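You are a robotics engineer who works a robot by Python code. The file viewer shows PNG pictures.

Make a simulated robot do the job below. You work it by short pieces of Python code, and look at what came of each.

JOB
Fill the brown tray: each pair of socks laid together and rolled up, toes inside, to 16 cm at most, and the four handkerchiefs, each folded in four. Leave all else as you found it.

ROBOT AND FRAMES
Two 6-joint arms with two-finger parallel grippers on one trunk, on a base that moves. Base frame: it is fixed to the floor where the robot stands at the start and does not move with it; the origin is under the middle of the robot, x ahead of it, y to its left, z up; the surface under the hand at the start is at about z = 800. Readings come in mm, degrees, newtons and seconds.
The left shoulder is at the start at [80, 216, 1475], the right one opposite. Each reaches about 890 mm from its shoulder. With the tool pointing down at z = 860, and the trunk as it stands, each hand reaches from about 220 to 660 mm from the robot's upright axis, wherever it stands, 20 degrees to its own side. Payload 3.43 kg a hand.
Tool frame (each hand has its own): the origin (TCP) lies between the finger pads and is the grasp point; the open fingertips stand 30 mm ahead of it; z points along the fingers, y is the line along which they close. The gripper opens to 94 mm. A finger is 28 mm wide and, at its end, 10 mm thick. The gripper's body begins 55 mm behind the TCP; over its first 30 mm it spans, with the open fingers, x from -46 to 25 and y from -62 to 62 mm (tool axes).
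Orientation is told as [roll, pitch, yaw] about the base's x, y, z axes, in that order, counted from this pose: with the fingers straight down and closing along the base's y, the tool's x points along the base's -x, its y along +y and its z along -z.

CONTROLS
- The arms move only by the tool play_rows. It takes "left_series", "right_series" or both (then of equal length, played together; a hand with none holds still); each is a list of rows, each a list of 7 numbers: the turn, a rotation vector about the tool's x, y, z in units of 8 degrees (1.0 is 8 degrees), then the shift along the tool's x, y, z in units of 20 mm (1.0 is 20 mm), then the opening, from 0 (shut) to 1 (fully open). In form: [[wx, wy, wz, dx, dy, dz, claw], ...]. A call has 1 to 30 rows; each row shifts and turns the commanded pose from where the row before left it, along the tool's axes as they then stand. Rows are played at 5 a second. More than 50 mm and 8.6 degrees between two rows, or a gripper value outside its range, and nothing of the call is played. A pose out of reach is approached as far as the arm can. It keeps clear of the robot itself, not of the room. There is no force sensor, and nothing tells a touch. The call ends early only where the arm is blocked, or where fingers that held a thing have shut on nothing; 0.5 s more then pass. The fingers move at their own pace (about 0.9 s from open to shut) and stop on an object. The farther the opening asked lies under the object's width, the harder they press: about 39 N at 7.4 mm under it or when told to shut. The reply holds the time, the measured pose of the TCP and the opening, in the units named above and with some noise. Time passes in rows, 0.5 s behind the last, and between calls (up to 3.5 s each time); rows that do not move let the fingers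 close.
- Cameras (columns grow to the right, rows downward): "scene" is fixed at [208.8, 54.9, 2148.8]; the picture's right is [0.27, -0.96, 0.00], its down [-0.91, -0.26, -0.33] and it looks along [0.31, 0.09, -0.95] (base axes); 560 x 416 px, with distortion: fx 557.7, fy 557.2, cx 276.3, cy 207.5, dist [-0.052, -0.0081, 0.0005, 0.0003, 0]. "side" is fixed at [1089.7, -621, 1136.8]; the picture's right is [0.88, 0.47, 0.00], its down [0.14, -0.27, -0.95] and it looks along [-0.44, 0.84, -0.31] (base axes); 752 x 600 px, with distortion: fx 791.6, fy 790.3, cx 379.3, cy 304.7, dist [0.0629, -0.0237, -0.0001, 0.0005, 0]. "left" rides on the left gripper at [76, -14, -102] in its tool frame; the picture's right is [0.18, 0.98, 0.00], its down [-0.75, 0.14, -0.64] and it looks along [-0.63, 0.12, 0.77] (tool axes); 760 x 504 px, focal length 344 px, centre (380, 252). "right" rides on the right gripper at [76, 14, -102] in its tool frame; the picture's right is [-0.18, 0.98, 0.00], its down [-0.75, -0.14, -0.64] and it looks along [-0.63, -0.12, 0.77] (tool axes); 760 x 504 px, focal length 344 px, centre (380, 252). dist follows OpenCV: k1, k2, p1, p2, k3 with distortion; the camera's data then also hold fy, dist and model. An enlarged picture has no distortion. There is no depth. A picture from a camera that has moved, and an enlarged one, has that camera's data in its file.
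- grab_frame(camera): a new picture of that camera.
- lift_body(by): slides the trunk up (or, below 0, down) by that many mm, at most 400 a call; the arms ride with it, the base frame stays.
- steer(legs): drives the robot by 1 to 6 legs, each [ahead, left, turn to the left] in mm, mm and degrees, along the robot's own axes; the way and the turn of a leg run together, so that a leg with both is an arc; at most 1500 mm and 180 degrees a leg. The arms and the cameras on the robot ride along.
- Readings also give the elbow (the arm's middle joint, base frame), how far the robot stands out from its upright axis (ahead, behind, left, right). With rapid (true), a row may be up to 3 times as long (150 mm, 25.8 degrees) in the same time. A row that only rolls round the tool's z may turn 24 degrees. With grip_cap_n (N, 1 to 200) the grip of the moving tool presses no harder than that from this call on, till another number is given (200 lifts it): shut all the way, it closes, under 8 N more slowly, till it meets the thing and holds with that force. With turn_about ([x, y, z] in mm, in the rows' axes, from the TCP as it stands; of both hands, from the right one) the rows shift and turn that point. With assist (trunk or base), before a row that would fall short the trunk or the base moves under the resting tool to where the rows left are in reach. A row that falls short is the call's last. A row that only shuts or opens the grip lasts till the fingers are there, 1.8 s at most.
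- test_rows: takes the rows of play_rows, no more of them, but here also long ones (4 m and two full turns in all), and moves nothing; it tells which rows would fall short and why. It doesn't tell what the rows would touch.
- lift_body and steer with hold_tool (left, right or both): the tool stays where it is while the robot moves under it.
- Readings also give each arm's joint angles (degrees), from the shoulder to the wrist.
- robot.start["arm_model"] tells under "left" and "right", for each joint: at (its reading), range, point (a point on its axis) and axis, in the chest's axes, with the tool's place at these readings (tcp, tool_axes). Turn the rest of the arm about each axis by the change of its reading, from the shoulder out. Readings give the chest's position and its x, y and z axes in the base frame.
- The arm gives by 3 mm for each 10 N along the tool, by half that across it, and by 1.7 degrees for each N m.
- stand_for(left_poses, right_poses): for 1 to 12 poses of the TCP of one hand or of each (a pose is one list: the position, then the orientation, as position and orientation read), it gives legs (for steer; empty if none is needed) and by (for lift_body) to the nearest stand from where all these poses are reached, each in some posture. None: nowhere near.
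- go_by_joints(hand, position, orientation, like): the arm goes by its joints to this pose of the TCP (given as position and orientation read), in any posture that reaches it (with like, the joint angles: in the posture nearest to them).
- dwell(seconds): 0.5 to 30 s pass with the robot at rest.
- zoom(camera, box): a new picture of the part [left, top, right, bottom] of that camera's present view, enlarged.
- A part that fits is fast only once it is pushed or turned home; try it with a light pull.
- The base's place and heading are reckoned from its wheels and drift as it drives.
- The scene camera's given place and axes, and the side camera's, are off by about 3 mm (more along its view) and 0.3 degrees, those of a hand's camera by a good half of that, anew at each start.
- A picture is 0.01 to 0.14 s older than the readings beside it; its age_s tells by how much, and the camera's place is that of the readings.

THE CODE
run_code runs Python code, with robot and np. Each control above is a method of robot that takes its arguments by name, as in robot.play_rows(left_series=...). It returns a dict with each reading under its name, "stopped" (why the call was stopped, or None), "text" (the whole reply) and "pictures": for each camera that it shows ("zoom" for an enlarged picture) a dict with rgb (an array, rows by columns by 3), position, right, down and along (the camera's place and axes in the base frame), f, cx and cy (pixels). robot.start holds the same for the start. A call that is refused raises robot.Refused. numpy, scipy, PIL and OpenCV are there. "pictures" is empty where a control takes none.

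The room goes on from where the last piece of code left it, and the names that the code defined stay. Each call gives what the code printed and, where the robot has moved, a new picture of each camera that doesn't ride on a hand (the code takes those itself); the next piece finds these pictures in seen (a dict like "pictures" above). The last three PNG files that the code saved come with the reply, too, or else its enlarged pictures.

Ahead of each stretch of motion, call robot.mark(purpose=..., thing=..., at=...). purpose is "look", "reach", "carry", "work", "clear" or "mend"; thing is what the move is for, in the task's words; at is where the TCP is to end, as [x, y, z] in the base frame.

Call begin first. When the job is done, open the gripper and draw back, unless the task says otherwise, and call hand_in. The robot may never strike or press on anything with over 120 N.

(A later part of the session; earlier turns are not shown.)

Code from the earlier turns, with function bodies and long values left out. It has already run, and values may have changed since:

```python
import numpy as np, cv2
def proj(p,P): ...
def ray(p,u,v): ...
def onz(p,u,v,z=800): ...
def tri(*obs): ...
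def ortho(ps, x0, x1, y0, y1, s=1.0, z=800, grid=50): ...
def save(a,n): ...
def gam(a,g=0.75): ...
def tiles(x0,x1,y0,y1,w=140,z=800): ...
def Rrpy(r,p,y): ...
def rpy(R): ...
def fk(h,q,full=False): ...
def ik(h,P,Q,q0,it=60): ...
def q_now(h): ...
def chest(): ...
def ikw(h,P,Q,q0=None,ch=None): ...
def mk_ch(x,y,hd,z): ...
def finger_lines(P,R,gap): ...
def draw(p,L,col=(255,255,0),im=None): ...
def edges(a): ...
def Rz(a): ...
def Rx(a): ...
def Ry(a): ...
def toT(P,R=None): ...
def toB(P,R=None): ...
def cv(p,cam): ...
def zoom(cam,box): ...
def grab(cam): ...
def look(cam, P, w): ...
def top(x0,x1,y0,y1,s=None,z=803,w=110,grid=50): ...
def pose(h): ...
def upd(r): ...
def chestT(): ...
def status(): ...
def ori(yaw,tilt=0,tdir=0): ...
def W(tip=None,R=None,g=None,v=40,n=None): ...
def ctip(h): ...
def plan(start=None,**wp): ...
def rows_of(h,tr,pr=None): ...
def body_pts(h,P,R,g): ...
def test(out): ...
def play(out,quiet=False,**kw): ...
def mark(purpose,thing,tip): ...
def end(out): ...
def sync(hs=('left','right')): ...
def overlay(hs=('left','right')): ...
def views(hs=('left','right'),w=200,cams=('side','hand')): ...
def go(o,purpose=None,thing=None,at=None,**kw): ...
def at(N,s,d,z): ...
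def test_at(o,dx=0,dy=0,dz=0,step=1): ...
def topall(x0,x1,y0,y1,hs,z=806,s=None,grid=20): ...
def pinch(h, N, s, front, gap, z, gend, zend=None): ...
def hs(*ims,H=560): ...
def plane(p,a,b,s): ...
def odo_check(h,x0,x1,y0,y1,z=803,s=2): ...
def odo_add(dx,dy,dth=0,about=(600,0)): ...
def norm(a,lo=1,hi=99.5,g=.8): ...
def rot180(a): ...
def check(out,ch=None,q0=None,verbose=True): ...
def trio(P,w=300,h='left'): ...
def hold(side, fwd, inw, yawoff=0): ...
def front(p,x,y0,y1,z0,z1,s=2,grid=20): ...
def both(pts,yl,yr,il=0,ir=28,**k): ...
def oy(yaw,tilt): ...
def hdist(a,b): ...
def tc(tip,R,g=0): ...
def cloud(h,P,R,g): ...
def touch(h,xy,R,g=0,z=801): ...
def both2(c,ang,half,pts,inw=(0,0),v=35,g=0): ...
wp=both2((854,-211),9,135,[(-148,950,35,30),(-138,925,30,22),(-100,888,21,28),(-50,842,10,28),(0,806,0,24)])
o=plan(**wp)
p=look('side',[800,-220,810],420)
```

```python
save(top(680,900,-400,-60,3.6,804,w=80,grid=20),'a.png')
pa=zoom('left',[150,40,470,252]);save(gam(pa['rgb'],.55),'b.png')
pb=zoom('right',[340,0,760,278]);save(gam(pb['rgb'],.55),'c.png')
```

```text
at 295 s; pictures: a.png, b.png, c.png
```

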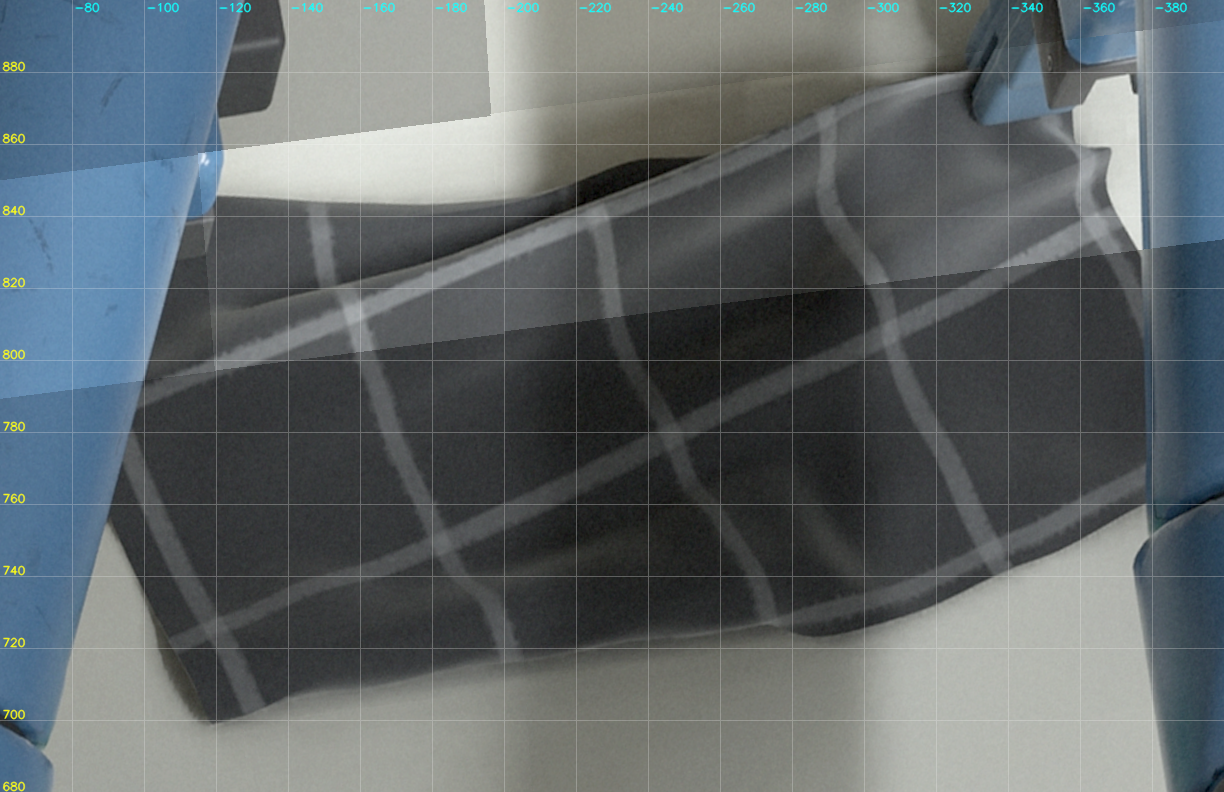

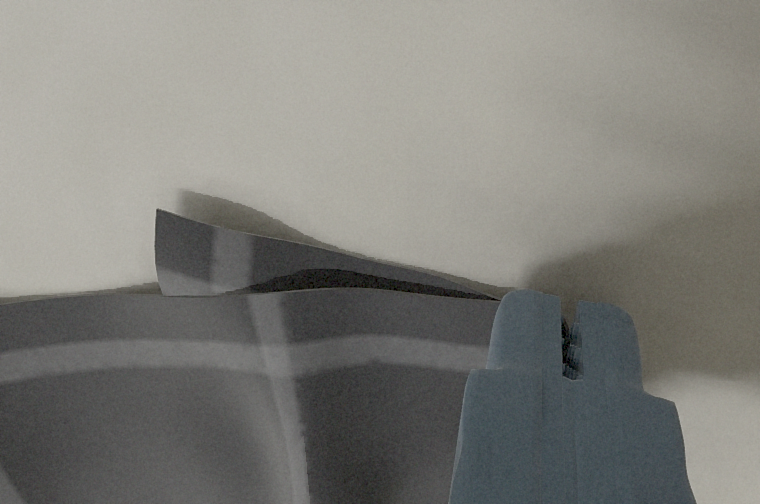

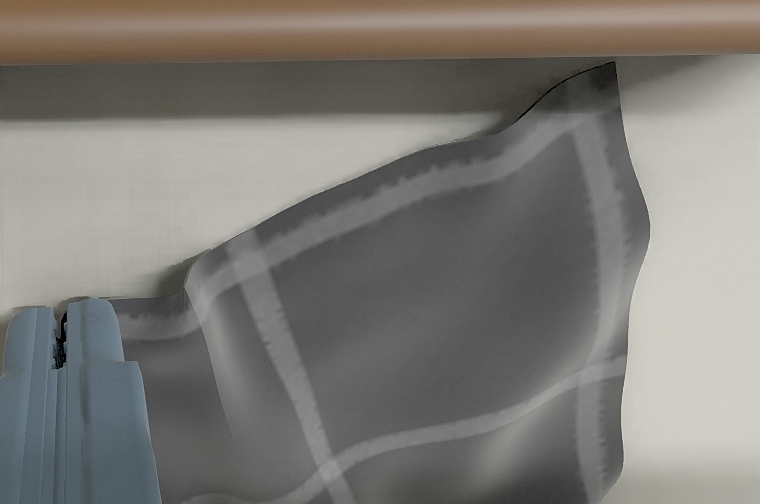

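```python
RL=ori(-68,0)
o=plan(left=[W((833,-78,807),ori(-81,0),22,n=2),W((828,-80,832),ori(-78,0),26,v=22),W((792,-98,826),RL,26,v=25),W((789,-99,810),RL,26,v=14)])
go(o,'mend','grey handkerchief')
save(topall(700,880,-180,-40,['left'],z=806,s=4),'a.png');save(gam(zoom('left',[190,60,570,312])['rgb'],.6),'b.png')
```

```text
left 6 rows; ikerr 0.0 [] qmin [ -19.   28.   62.   -0. -105.  -66.] qmax [-15.  35.  76.  -0. -97. -49.] maxdq 7.0 {'table': 91, 'fing': 6}
left tip [789.5 -98.9 810.1] rpy [ -0.1  -0.  -67.8] gap 25.7 err [0.5 0.1 0.1] 0.2 q [ -18.5   28.4   74.3    0.  -102.7  -49. ]
right tip [ 876.  -343.8  803.4] rpy [ 0.3  0.3 99.3] gap 2.0 err [ 1.   0.7 -2.6] 0.5 q [ -2.2  41.2  50.8  -0.3 -92.2 -97.5]
chest [ 213.7 -145.  1313.2] t 297.6 stopped None out [720.0, 390.0, 370.0, 380.0]
at 298 s; pictures: scene, side, a.png, b.png
```

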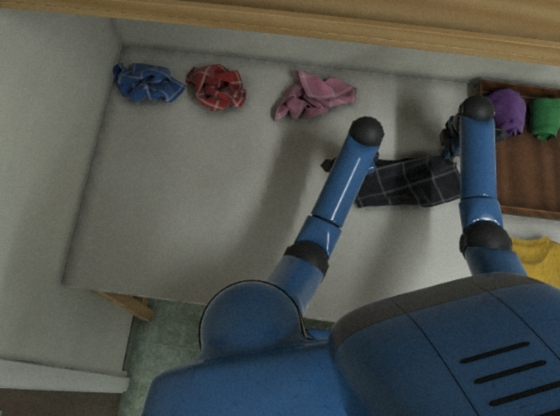

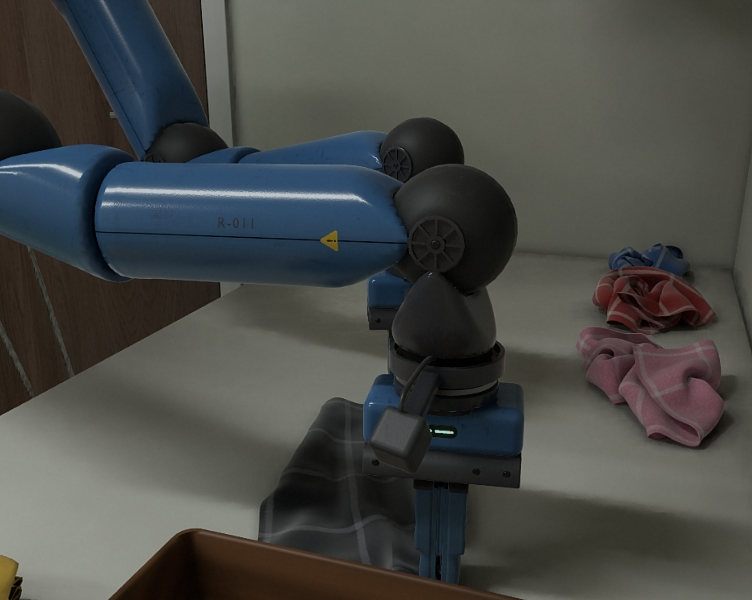

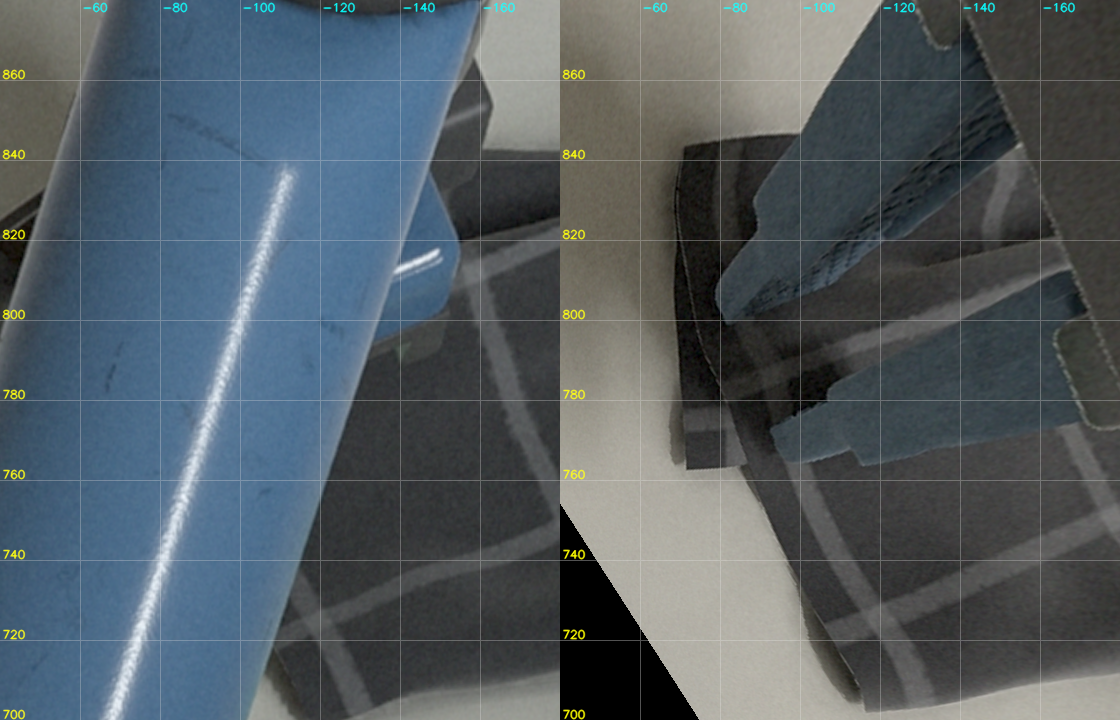

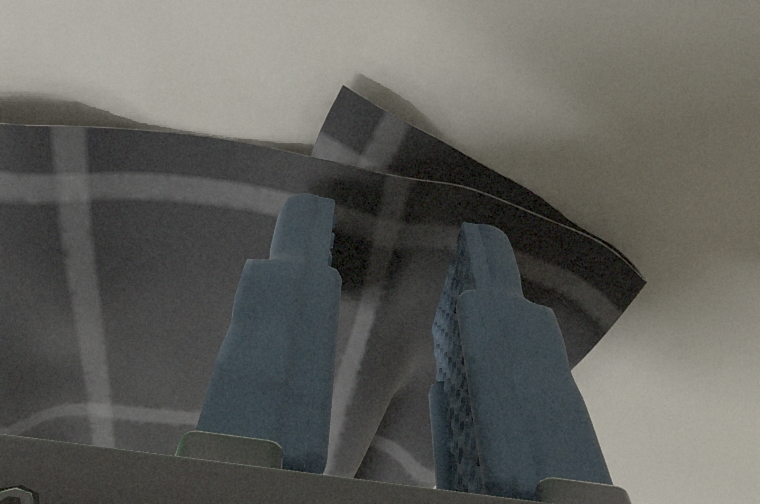

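```python
o=plan(left=[W((787,-96.5,800),RL,26,v=8),W(None,None,0,n=3),W(None,None,0,n=2)])
go(o,'mend','grey handkerchief')
save(gam(zoom('left',[190,60,570,312])['rgb'],.6),'c.png')
wp=both2((850,-222),17,132,[(-14,835,4,18)])
wp2=both2((850,-218),11,132,[(-5,900,13,30)]);wp3=both2((850,-214),9,132,[(5,972,22,30)])
o=plan(**{h:wp[h]+wp2[h]+wp3[h] for h in wp});go(o,'mend','grey handkerchief')
p=look('side',[850,-215,890],380);save(hs(gam(p['rgb'],.65),gam(look('scene',[850,-215,890],420)['rgb'],.65),H=600),'a.png')
save(hs(gam(grab('left')['rgb'],.7),gam(grab('right')['rgb'],.7)),'b.png')
```

```text
left 7 rows; ikerr 0.0 [] qmin [ -18.   28.   74.   -0. -101.  -49.] qmax [ -18.   28.   74.   -0. -101.  -49.] maxdq 0.0 {'table': 85, 'fing': 0}
left tip [787.7 -96.9 802.2] rpy [  0.3  -0.2 -67.9] gap 2.0 err [ 0.5 -0.4  2.2] 0.4 q [ -18.3   27.6   74.     0.  -101.3  -49.2]
right tip [ 875.5 -343.9  803.7] rpy [ 0.3  0.2 99.3] gap 2.0 err [ 0.5  0.5 -2.3] 0.5 q [ -2.2  41.2  50.8  -0.3 -92.2 -97.5]
chest [ 213.  -145.2 1313.3] t 299.8 stopped None out [720.0, 390.0, 370.0, 380.0]
left 7 rows; ikerr 0.0 [] qmin [ -20.   28.   76.  -11. -109.  -66.] qmax [ -19.   30.   99.   -1. -102.  -51.] maxdq 4.0 {'table': 97, 'fing': 13}
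right 7 rows; ikerr 0.0 [] qmin [  -1.   32.   57.    0. -106. -106.] qmax [ -1.  39.  96.   3. -94. -97.] maxdq 9.0 {'table': 99, 'fing': 16, 'tray': 40}
 hands apart 151
left tip [834.2 -82.8 972.4] rpy [ 22.2  -0.2 -81. ] gap 1.7 err [-0.2  0.1  0.4] 0.3 q [ -19.8   29.8   99.6  -11.1 -109.4  -66.3]
right tip [ 876.5 -342.4  970.1] rpy [-21.8   0.   98.9] gap 2.0 err [ 1.   1.2 -1.8] 0.2 q [  -1.    31.9   95.4    3.2 -105.7  -96.9]
chest [ 213.7 -145.  1313.2] t 302.3 stopped None out [680.0, 390.0, 370.0, 380.0]
at 303 s; pictures: scene, side, c.png, a.png, b.png
```

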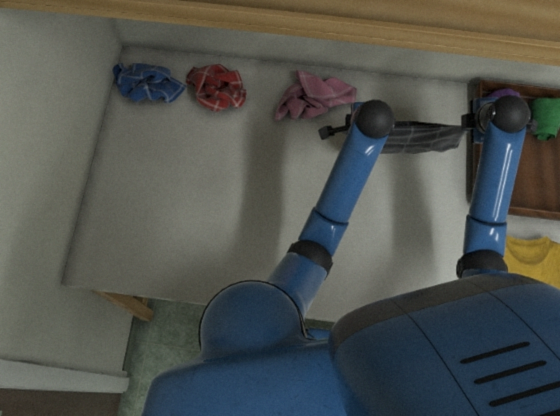

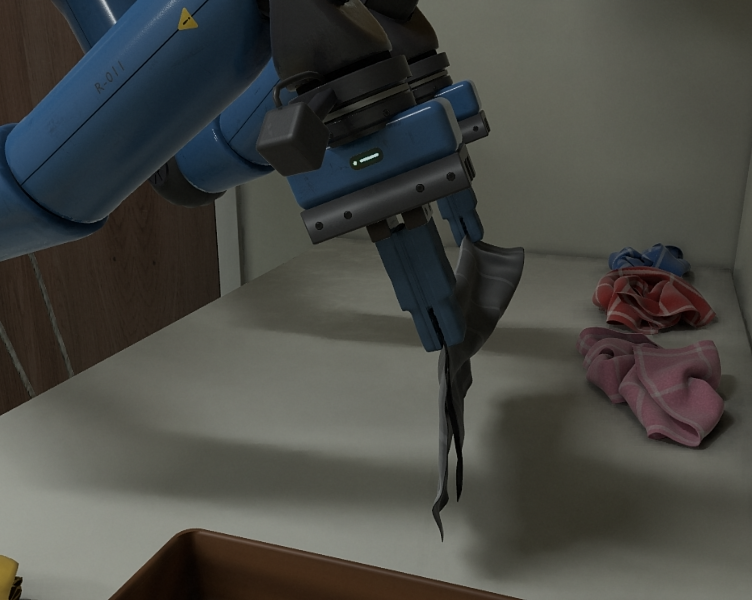

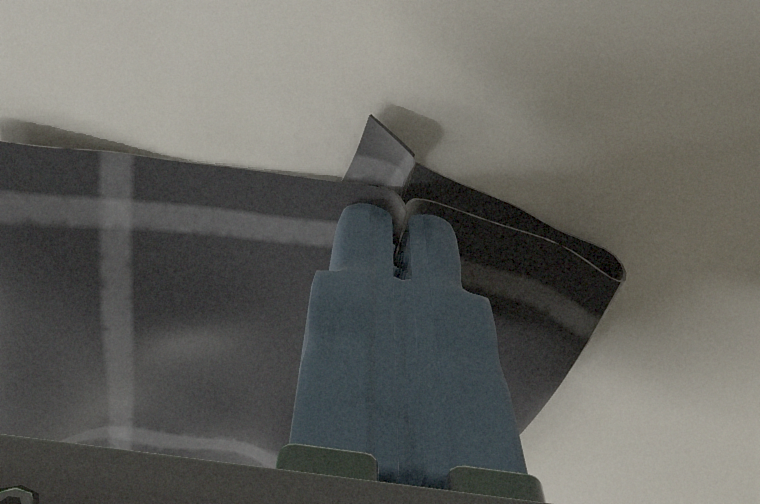

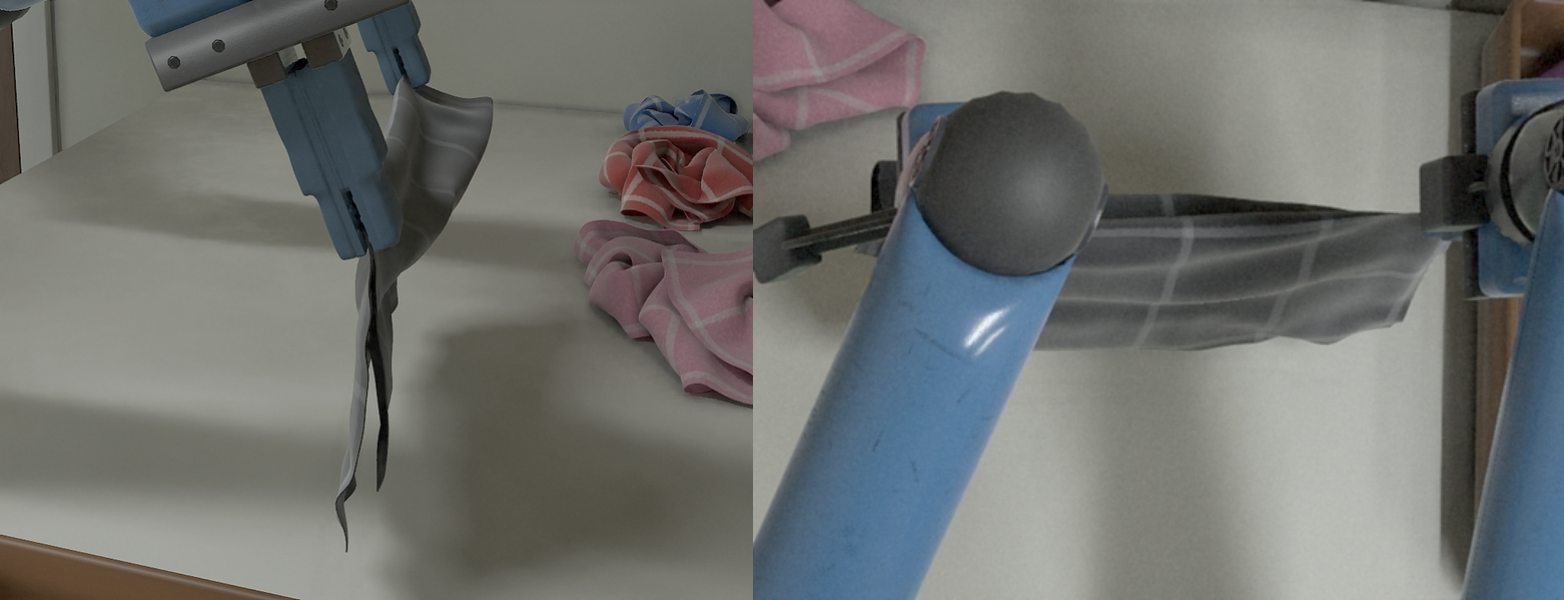

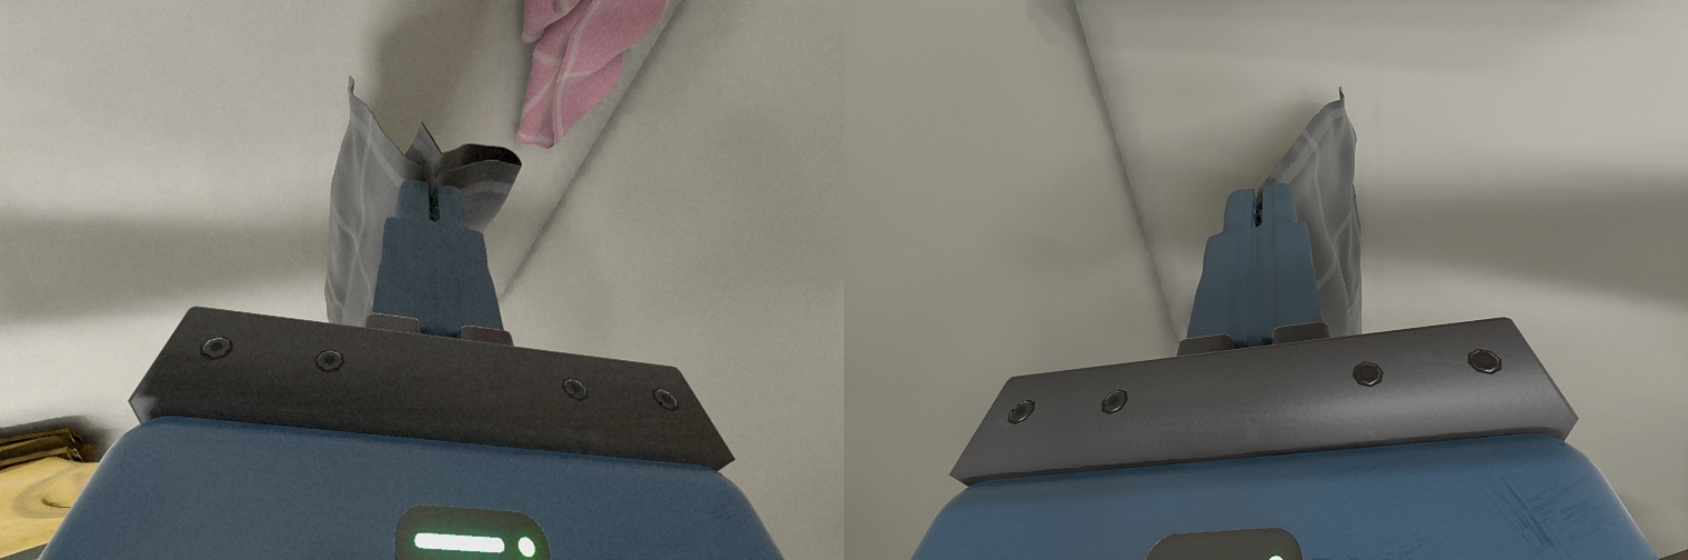

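```python
wp=both2((856,-190),2,132,[(-152,965,36,42),(-135,938,31,22),(-92,895,21,28),(-45,848,10,28),(0,808,0,24)])
for h,yw in (('left',-88),('right',92)):
    t=wp[h][-1]['tip'];wp[h]+=[W(t,ori(yw,0),26,n=2),W((t[0]-8,t[1],845),ori(yw,2,0),34,v=25)]
wp['left'].append(W((745,-60,862),ori(-60,12,-10),40,v=40));wp['right'].append(W((738,-318,862),ori(62,14,0),40,v=40))
o=plan(**wp);go(o,'mend','grey handkerchief')
save(topall(660,920,-410,10,['left','right'],z=803,s=1.55),'a.png')
p=look('side',[790,-200,810],420);save(gam(p['rgb'],.65),'b.png')
```

```text
left 24 rows; ikerr 0.0 [] qmin [ -27.    3.   58.  -17. -112.  -75.] qmax [-13.  38. 133.  -0. -95. -44.] maxdq 13.0 {'table': 88, 'fing': 8}
right 24 rows; ikerr 0.0 [] qmin [  -7.    0.   58.   -2. -110.  -96.] qmax [ -1.  38. 137.   3. -96. -56.] maxdq 13.0 {'table': 88, 'fing': 8, 'tray': 68}
 hands apart 121
left tip [744.9 -60.4 861.4] rpy [  9.2  -7.9 -60.7] gap 39.9 err [-0.1 -0.3 -0.6] 0.2 q [ -16.4   14.   104.9   -1.3 -106.8  -43.8]
right tip [ 738.2 -318.   861.2] rpy [-12.3  -6.1  62.9] gap 40.3 err [ 0.4  0.1 -0.8] 0.5 q [  -6.8   10.   110.    -1.8 -106.4  -56.5]
chest [ 213.6 -145.  1313.2] t 314.4 stopped None out [570.0, 390.0, 370.0, 380.0]
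at 314 s; pictures: scene, side, a.png, b.png
```

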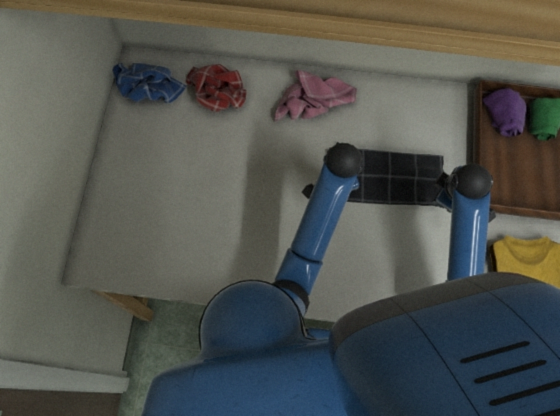

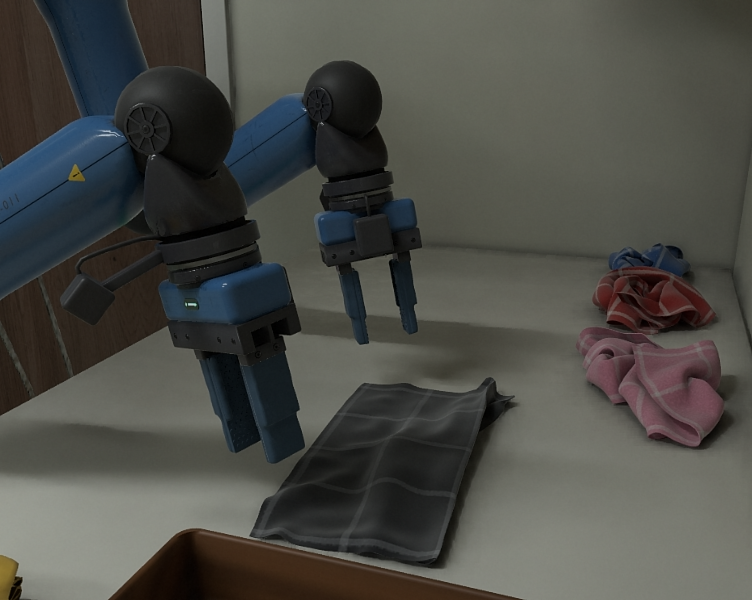

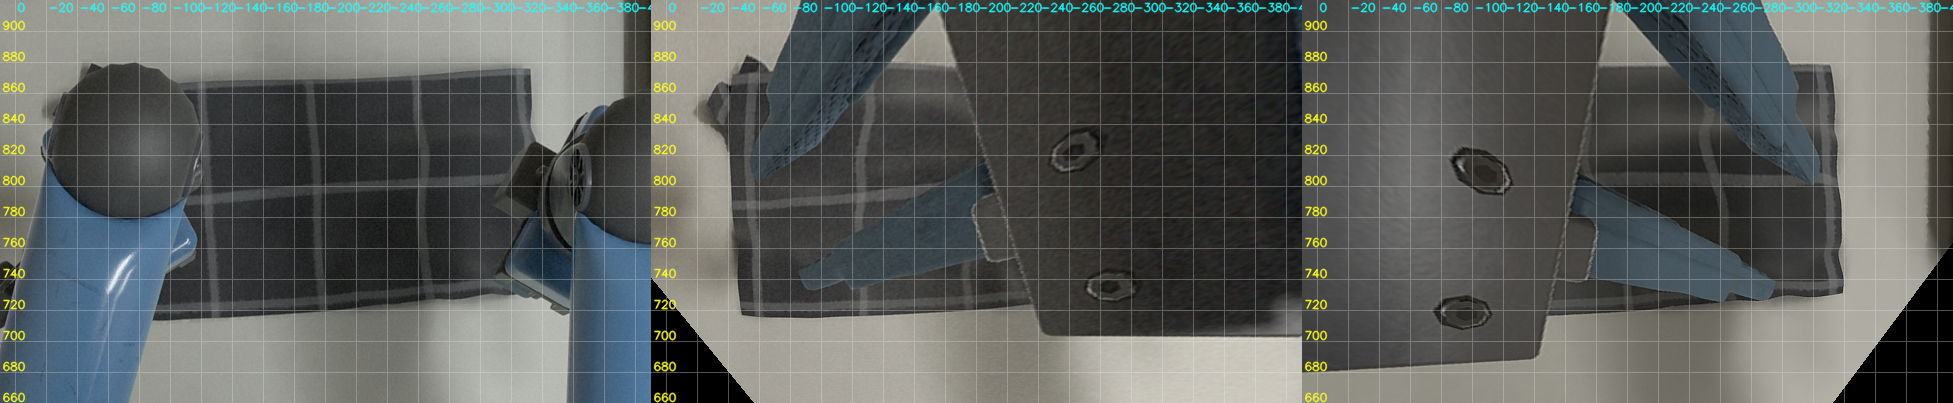

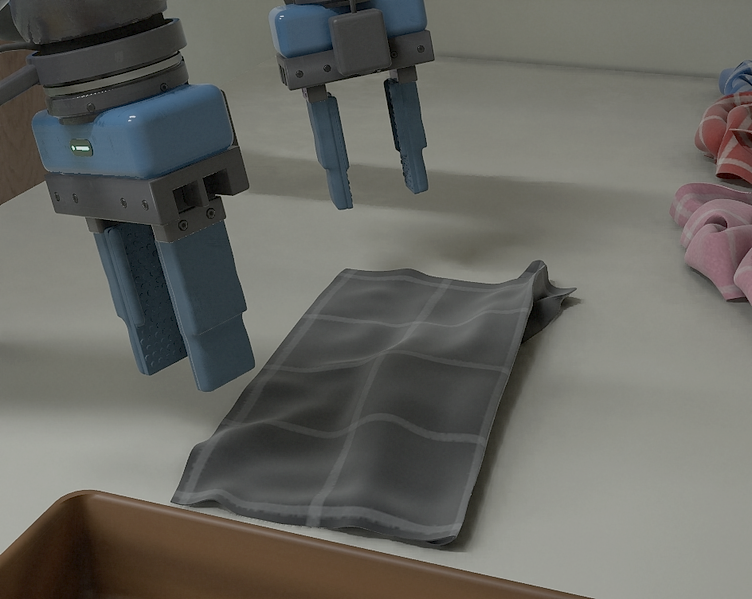

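```python
pl=grab('left');pr=grab('right')
def lk(h,P,w):
    return look(h,P,w)
a=lk('left',[725,-55,802],90);b=lk('right',[740,-330,802],90);c=look('side',[760,-338,803],110)
save(hs(gam(ortho(a,690,770,-100,-20,7,801.5,10),.6),gam(ortho(b,700,780,-370,-290,7,801.5,10),.6),gam(c['rgb'],.55),H=560),'a.png')
```

```text
at 314 s; pictures: a.png
```

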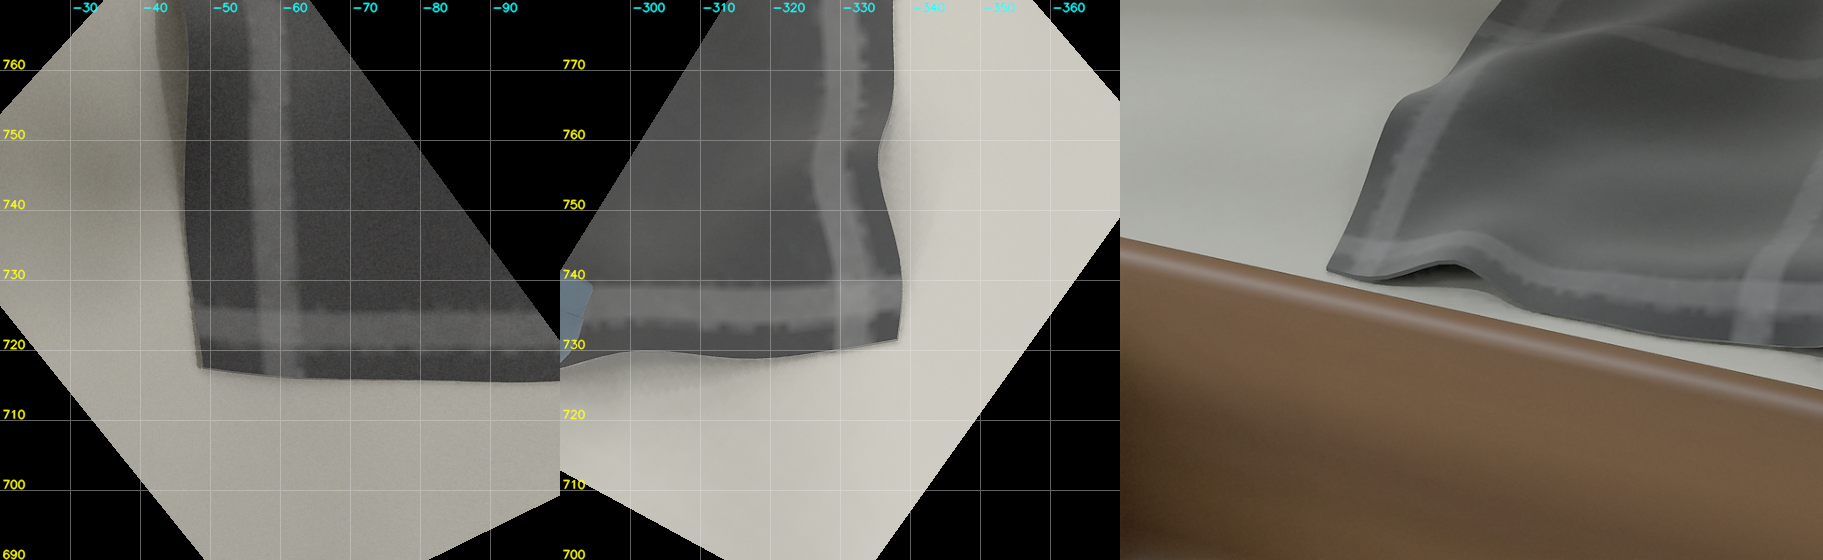

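```python
def epinch(e,ang,h,gap=30,inner=22,z=799.5,up=20):
    # e: point on the edge; ang: direction into the cloth
    n=np.array([np.cos(np.radians(ang)),np.sin(np.radians(ang))]);e=np.array(e,float)
    yaw=ang-90 if h=='left' else ang+90;R=ori(yaw,0);P=lambda d,z:(*(e+d*n),z)
    return [W(P(inner-gap/2,z+up),ori(yaw,4,0),gap,v=25),W(P(inner-gap/2,z),R,gap,v=11),W(P(inner-6,z),R,10,n=2),W(P(inner-2,z),R,0,n=1),W(None,None,0,n=2)]
o=plan(left=epinch((716,-60.5),0,'left'),right=epinch((729.5,-326),3,'right'))
go(o,'mend','grey handkerchief')
save(views(('left','right'),160),'a.png')
```

```text
left 11 rows; ikerr 0.0 [] qmin [ -17.   13.   89.   -1. -108.  -74.] qmax [ -16.   18.  104.   -0. -107.  -51.] maxdq 7.0 {'table': 84, 'fing': 0}
right 11 rows; ikerr 0.0 [] qmin [  -6.   11.   89.   -1. -108.  -88.] qmax [  -5.   17.  108.   -0. -107.  -64.] maxdq 8.0 {'table': 84, 'fing': 0, 'tray': 67}
 hands apart 133
left tip [735.1 -61.1 801.5] rpy [  0.2  -0.3 -90.2] gap 1.7 err [-1.  -0.4  2. ] 0.4 q [ -16.1   17.6   89.3    0.2 -106.7  -73.6]
right tip [ 748.5 -324.1  801. ] rpy [ 0.2  0.2 93.1] gap 2.0 err [-0.9  0.9  1.5] 0.3 q [  -5.1   17.6   89.2   -0.2 -107.   -88.4]
chest [ 212.2 -144.9 1313.3] t 316.6 stopped None out [590.0, 390.0, 370.0, 380.0]
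at 317 s; pictures: scene, side, a.png
```

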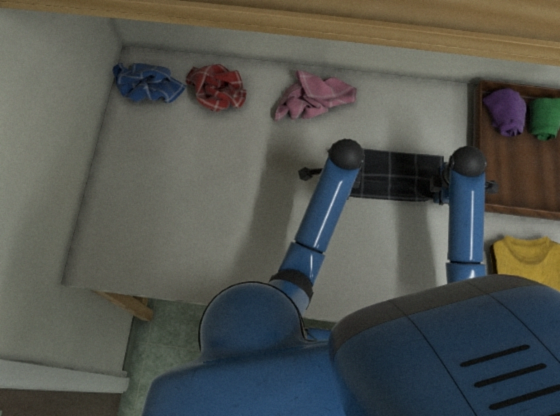

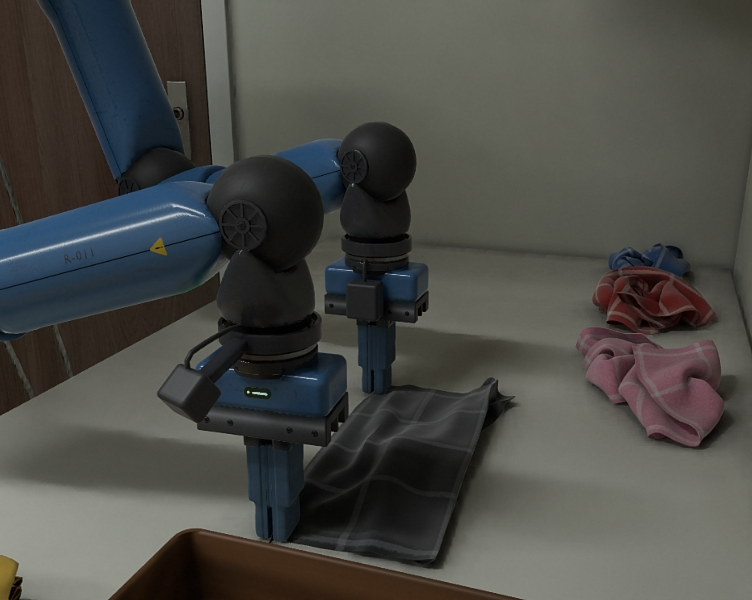

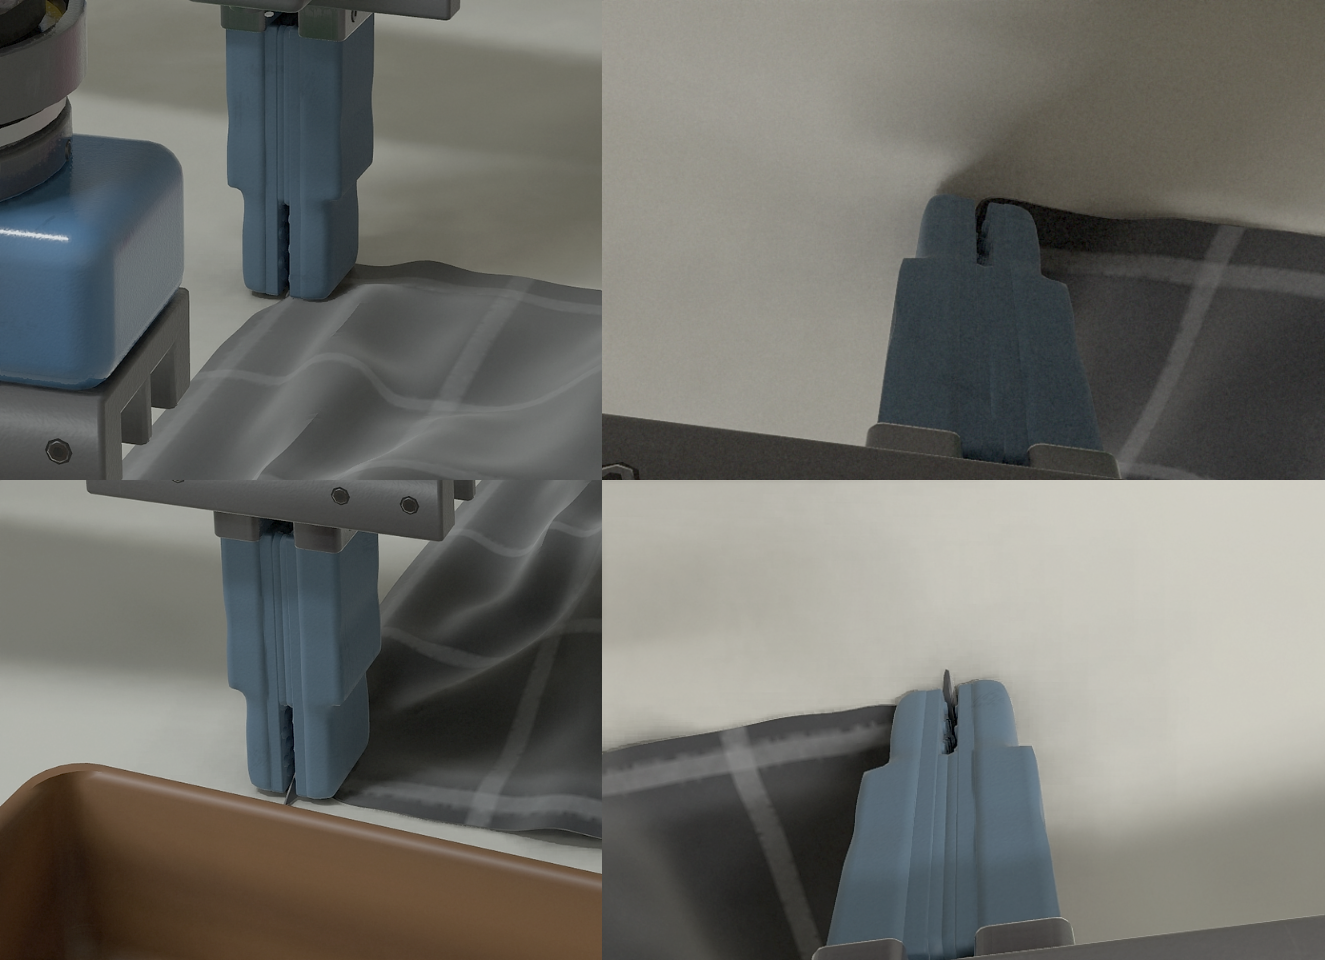

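```python
E=(715,-212)
a=both2((743,-193),3,132.5,[(2,835,8,20)]);b=both2(E,9,133,[(45,945,42,35)])
o=plan(**{h:a[h]+b[h] for h in a});go(o,'mend','grey handkerchief',at=(760,-205,1115))
r=robot.lift_body(by=170);upd(r);sync();status()
p=look('side',[760,-205,970],520);save(hs(gam(p['rgb'],.65),gam(look('scene',[760,-205,970],440)['rgb'],.65),H=600),'a.png')
save(hs(gam(grab('left')['rgb'],.7),gam(grab('right')['rgb'],.7)),'b.png')
```

```text
left 6 rows; ikerr 0.0 [] qmin [ -30.    4.   95.  -25. -106.  -72.] qmax [-17.  16. 124.  -2. -93. -60.] maxdq 7.0 {'table': 89, 'fing': 17}
right 6 rows; ikerr 0.0 [] qmin [  -5.    4.   95.   -0. -106.  -97.] qmax [ -0.  16. 124.   6. -86. -88.] maxdq 8.0 {'table': 89, 'fing': 17, 'tray': 69}
 hands apart 153
left tip [739.2 -73.2 944.6] rpy [ 42.2  -0.2 -80.9] gap 1.7 err [ 0.5  0.4 -0.5] 0.3 q [-29.9   3.5 124.2 -25.1 -92.3 -59.7]
right tip [ 781.3 -335.3  943.7] rpy [-41.7  -0.2  99.2] gap 2.3 err [ 1.2  0.9 -1.2] 0.4 q [ -0.4   3.8 124.    6.3 -86.4 -97.2]
chest [ 214.2 -144.9 1313.2] t 318.4 stopped None out [580.0, 390.0, 370.0, 380.0]
left tip [ 738.6  -73.9 1113.6] rpy [ 42.2  -0.2 -80.9] gap 1.7 err [0. 0. 0.] 0.0 q [-30.    3.6 124.3 -25.2 -92.5 -59.7]
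right tip [ 780.7 -335.8 1113.3] rpy [-41.7  -0.2  99.2] gap 2.3 err [0. 0. 0.] 0.0 q [ -0.3   3.9 124.2   6.3 -86.8 -97.2]
chest [ 213.7 -144.9 1480.9] t 321.2 stopped None out [580.0, 390.0, 370.0, 380.0]
at 322 s; pictures: scene, side, a.png, b.png
```

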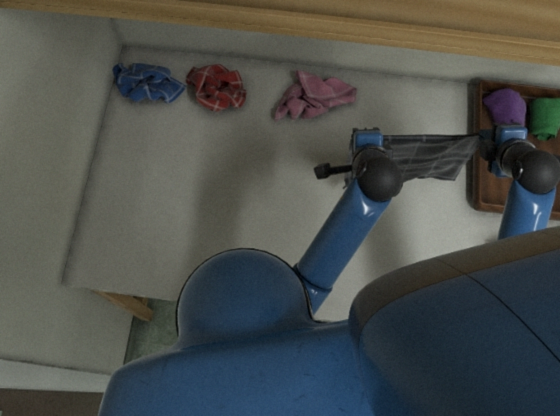

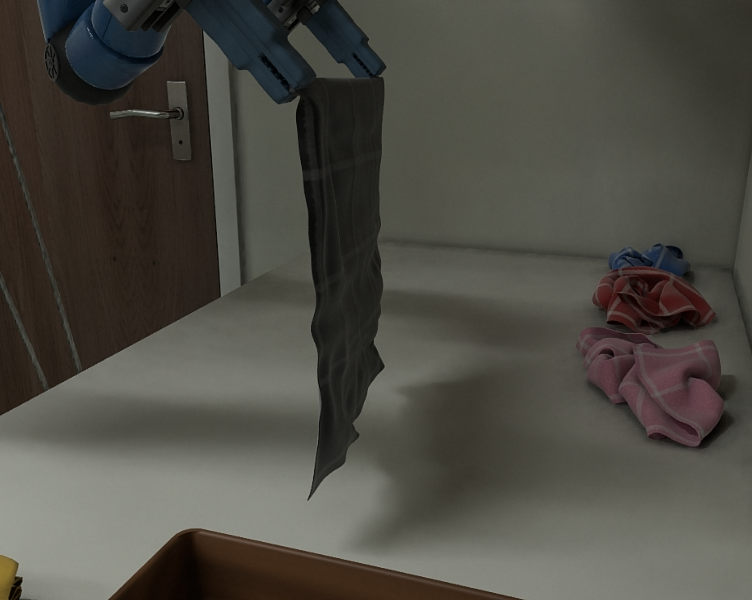

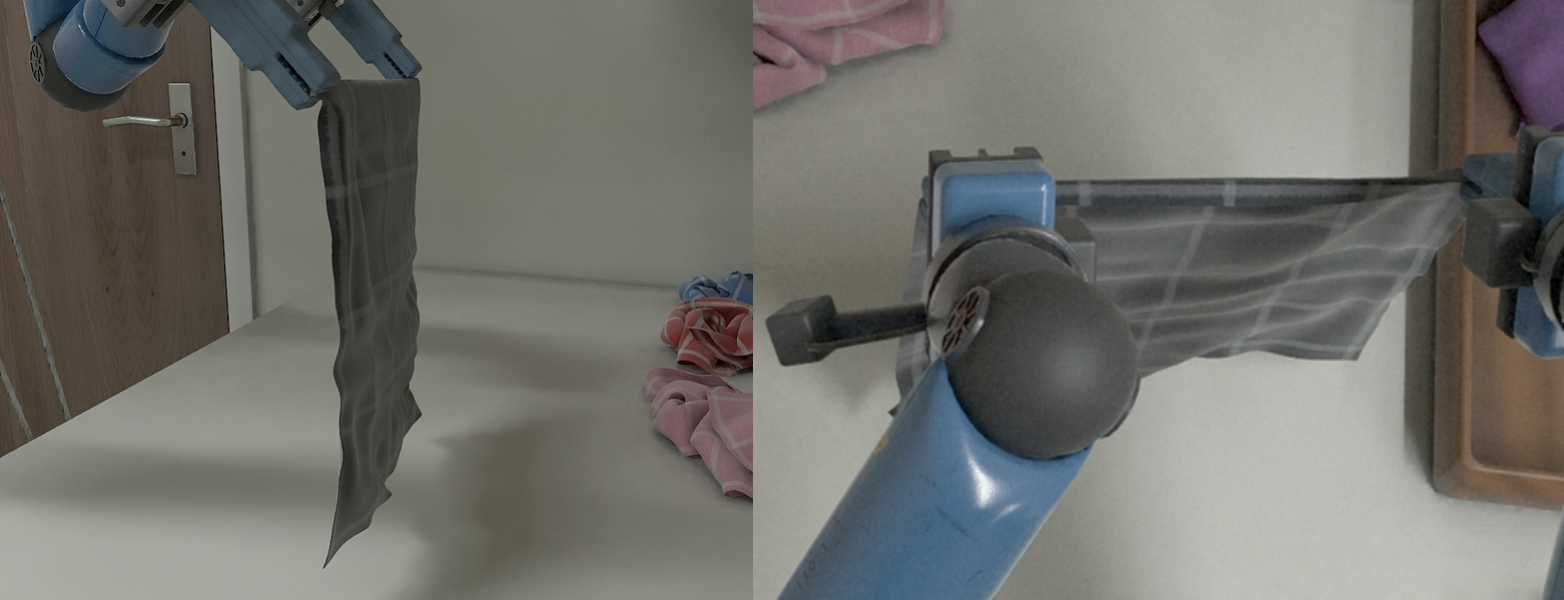

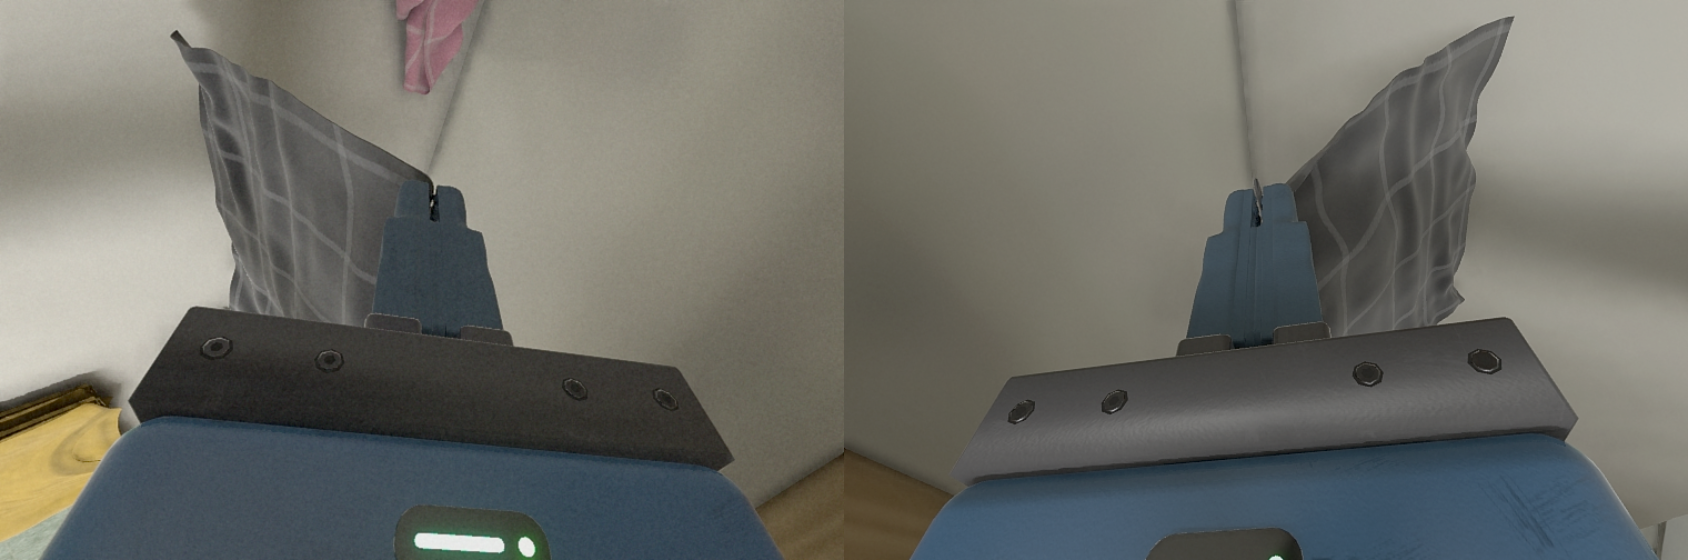

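```python
wp=both2(E,9,133,[(2,1092,45,25),(18,1064,43,18),(62,1026,39,24),(118,982,35,28),(183,934,30,28)])
o=plan(**wp);go(o,'work','grey handkerchief')
save(topall(640,920,-410,-10,['left','right'],z=802,s=1.6),'a.png')
p=look('side',[790,-210,850],440);save(gam(p['rgb'],.65),'b.png')
```

```text
left 12 rows; ikerr 0.0 [] qmin [-36.  -4.  72. -30. -91. -62.] qmax [-16.  21. 127. -14. -66. -53.] maxdq 9.0 {}
right 12 rows; ikerr 0.0 [] qmin [ -4.  -7.  65.   3. -83. -99.] qmax [  1.  26. 130.   8. -61. -97.] maxdq 10.0 {}
 hands apart 153
left tip [874.9 -52.1 934. ] rpy [ 29.8   0.1 -81.3] gap 1.7 err [ 0.  -0.1  0. ] 0.4 q [-16.4  21.1  72.4 -13.6 -66.7 -62.1]
right tip [ 918.1 -315.9  934.2] rpy [-30.    0.2  98.7] gap 2.3 err [ 1.5 -1.   0.2] 0.4 q [ -3.5  25.9  64.9   3.  -60.9 -96.4]
chest [ 214.9 -145.  1480.9] t 326.6 stopped None out [720.0, 390.0, 370.0, 380.0]
at 327 s; pictures: scene, side, a.png, b.png
```

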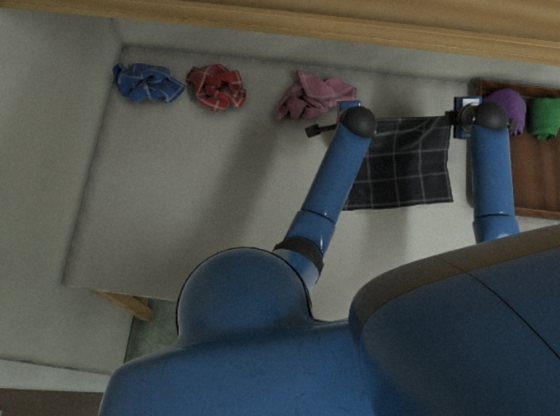

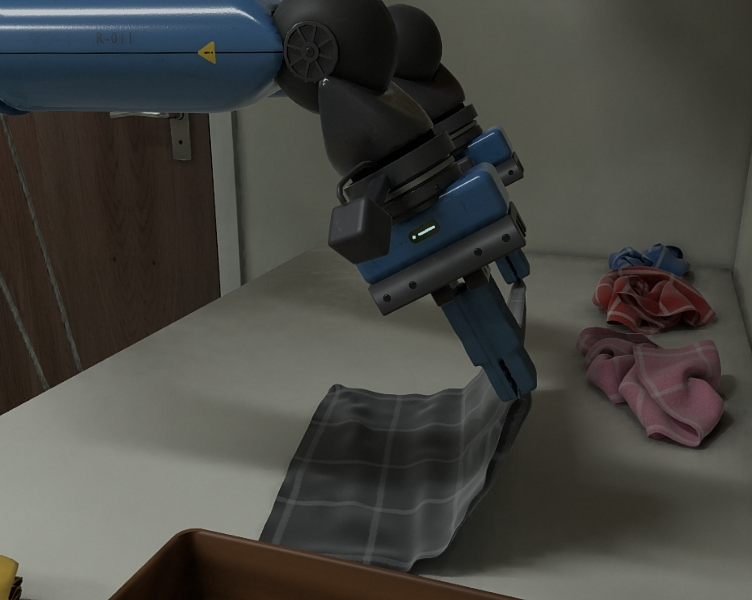

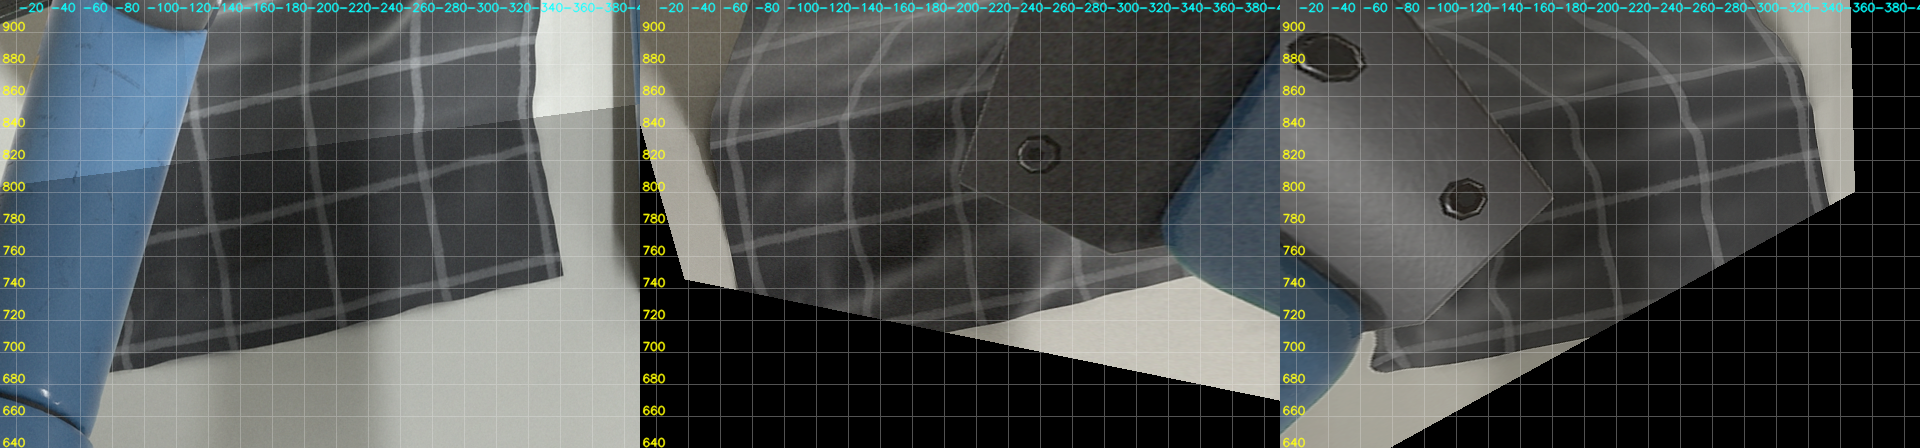

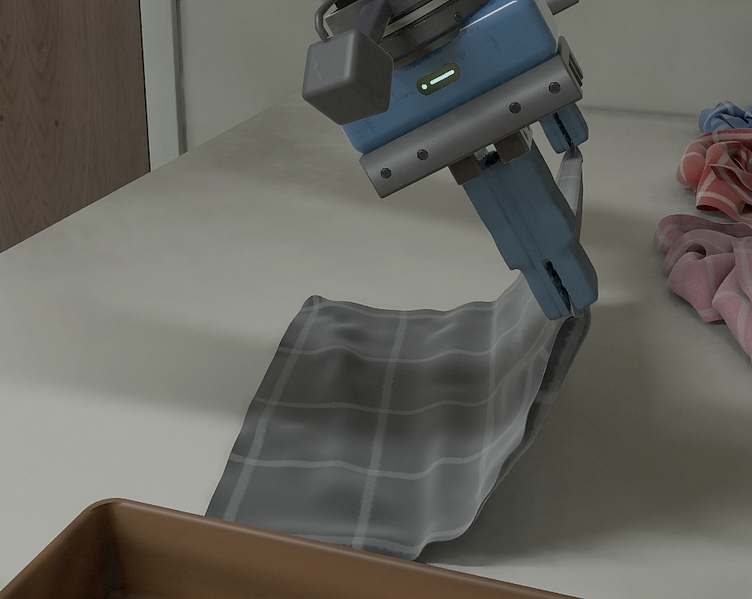

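```python
wp=both2((739,-213),12,133,[(121,925,33,28),(63,902,39,28),(19,852,45,24),(0,813,48,16)])
o=plan(**wp);go(o,'work','grey handkerchief')
save(topall(640,920,-410,-10,['left','right'],z=803,s=1.6),'a.png')
p=look('side',[780,-210,820],440);save(hs(gam(p['rgb'],.65),gam(zoom('left',[190,60,570,312])['rgb'],.6),gam(zoom('right',[190,60,570,312])['rgb'],.6),H=480),'b.png')
```

```text
left 10 rows; ikerr 0.0 [] qmin [-37.  -2.  71. -51. -67. -58.] qmax [-19.  16.  87. -16. -47. -11.] maxdq 7.0 {'table': 23, 'fing': 5}
right 10 rows; ikerr 0.0 [] qmin [  -3.   -3.   70.    5.  -60. -126.] qmax [  3.  22.  84.  28. -25. -99.] maxdq 6.0 {'table': 23, 'fing': 5, 'tray': 42}
 hands apart 153
left tip [710.6 -83.1 813.7] rpy [ 47.8  -0.1 -78.1] gap 1.7 err [-0.7 -0.1  0.8] 0.2 q [-37.2  -1.9  71.4 -50.7 -46.6 -11.8]
right tip [ 767.5 -345.   813.4] rpy [-47.6   0.3 102. ] gap 2.3 err [ 0.9 -1.7  0.5] 0.5 q [   3.2   -2.5   72.1   26.9  -25.4 -125.5]
chest [ 213.6 -145.1 1481. ] t 329.1 stopped None out [570.0, 390.0, 370.0, 380.0]
at 329 s; pictures: scene, side, a.png
```

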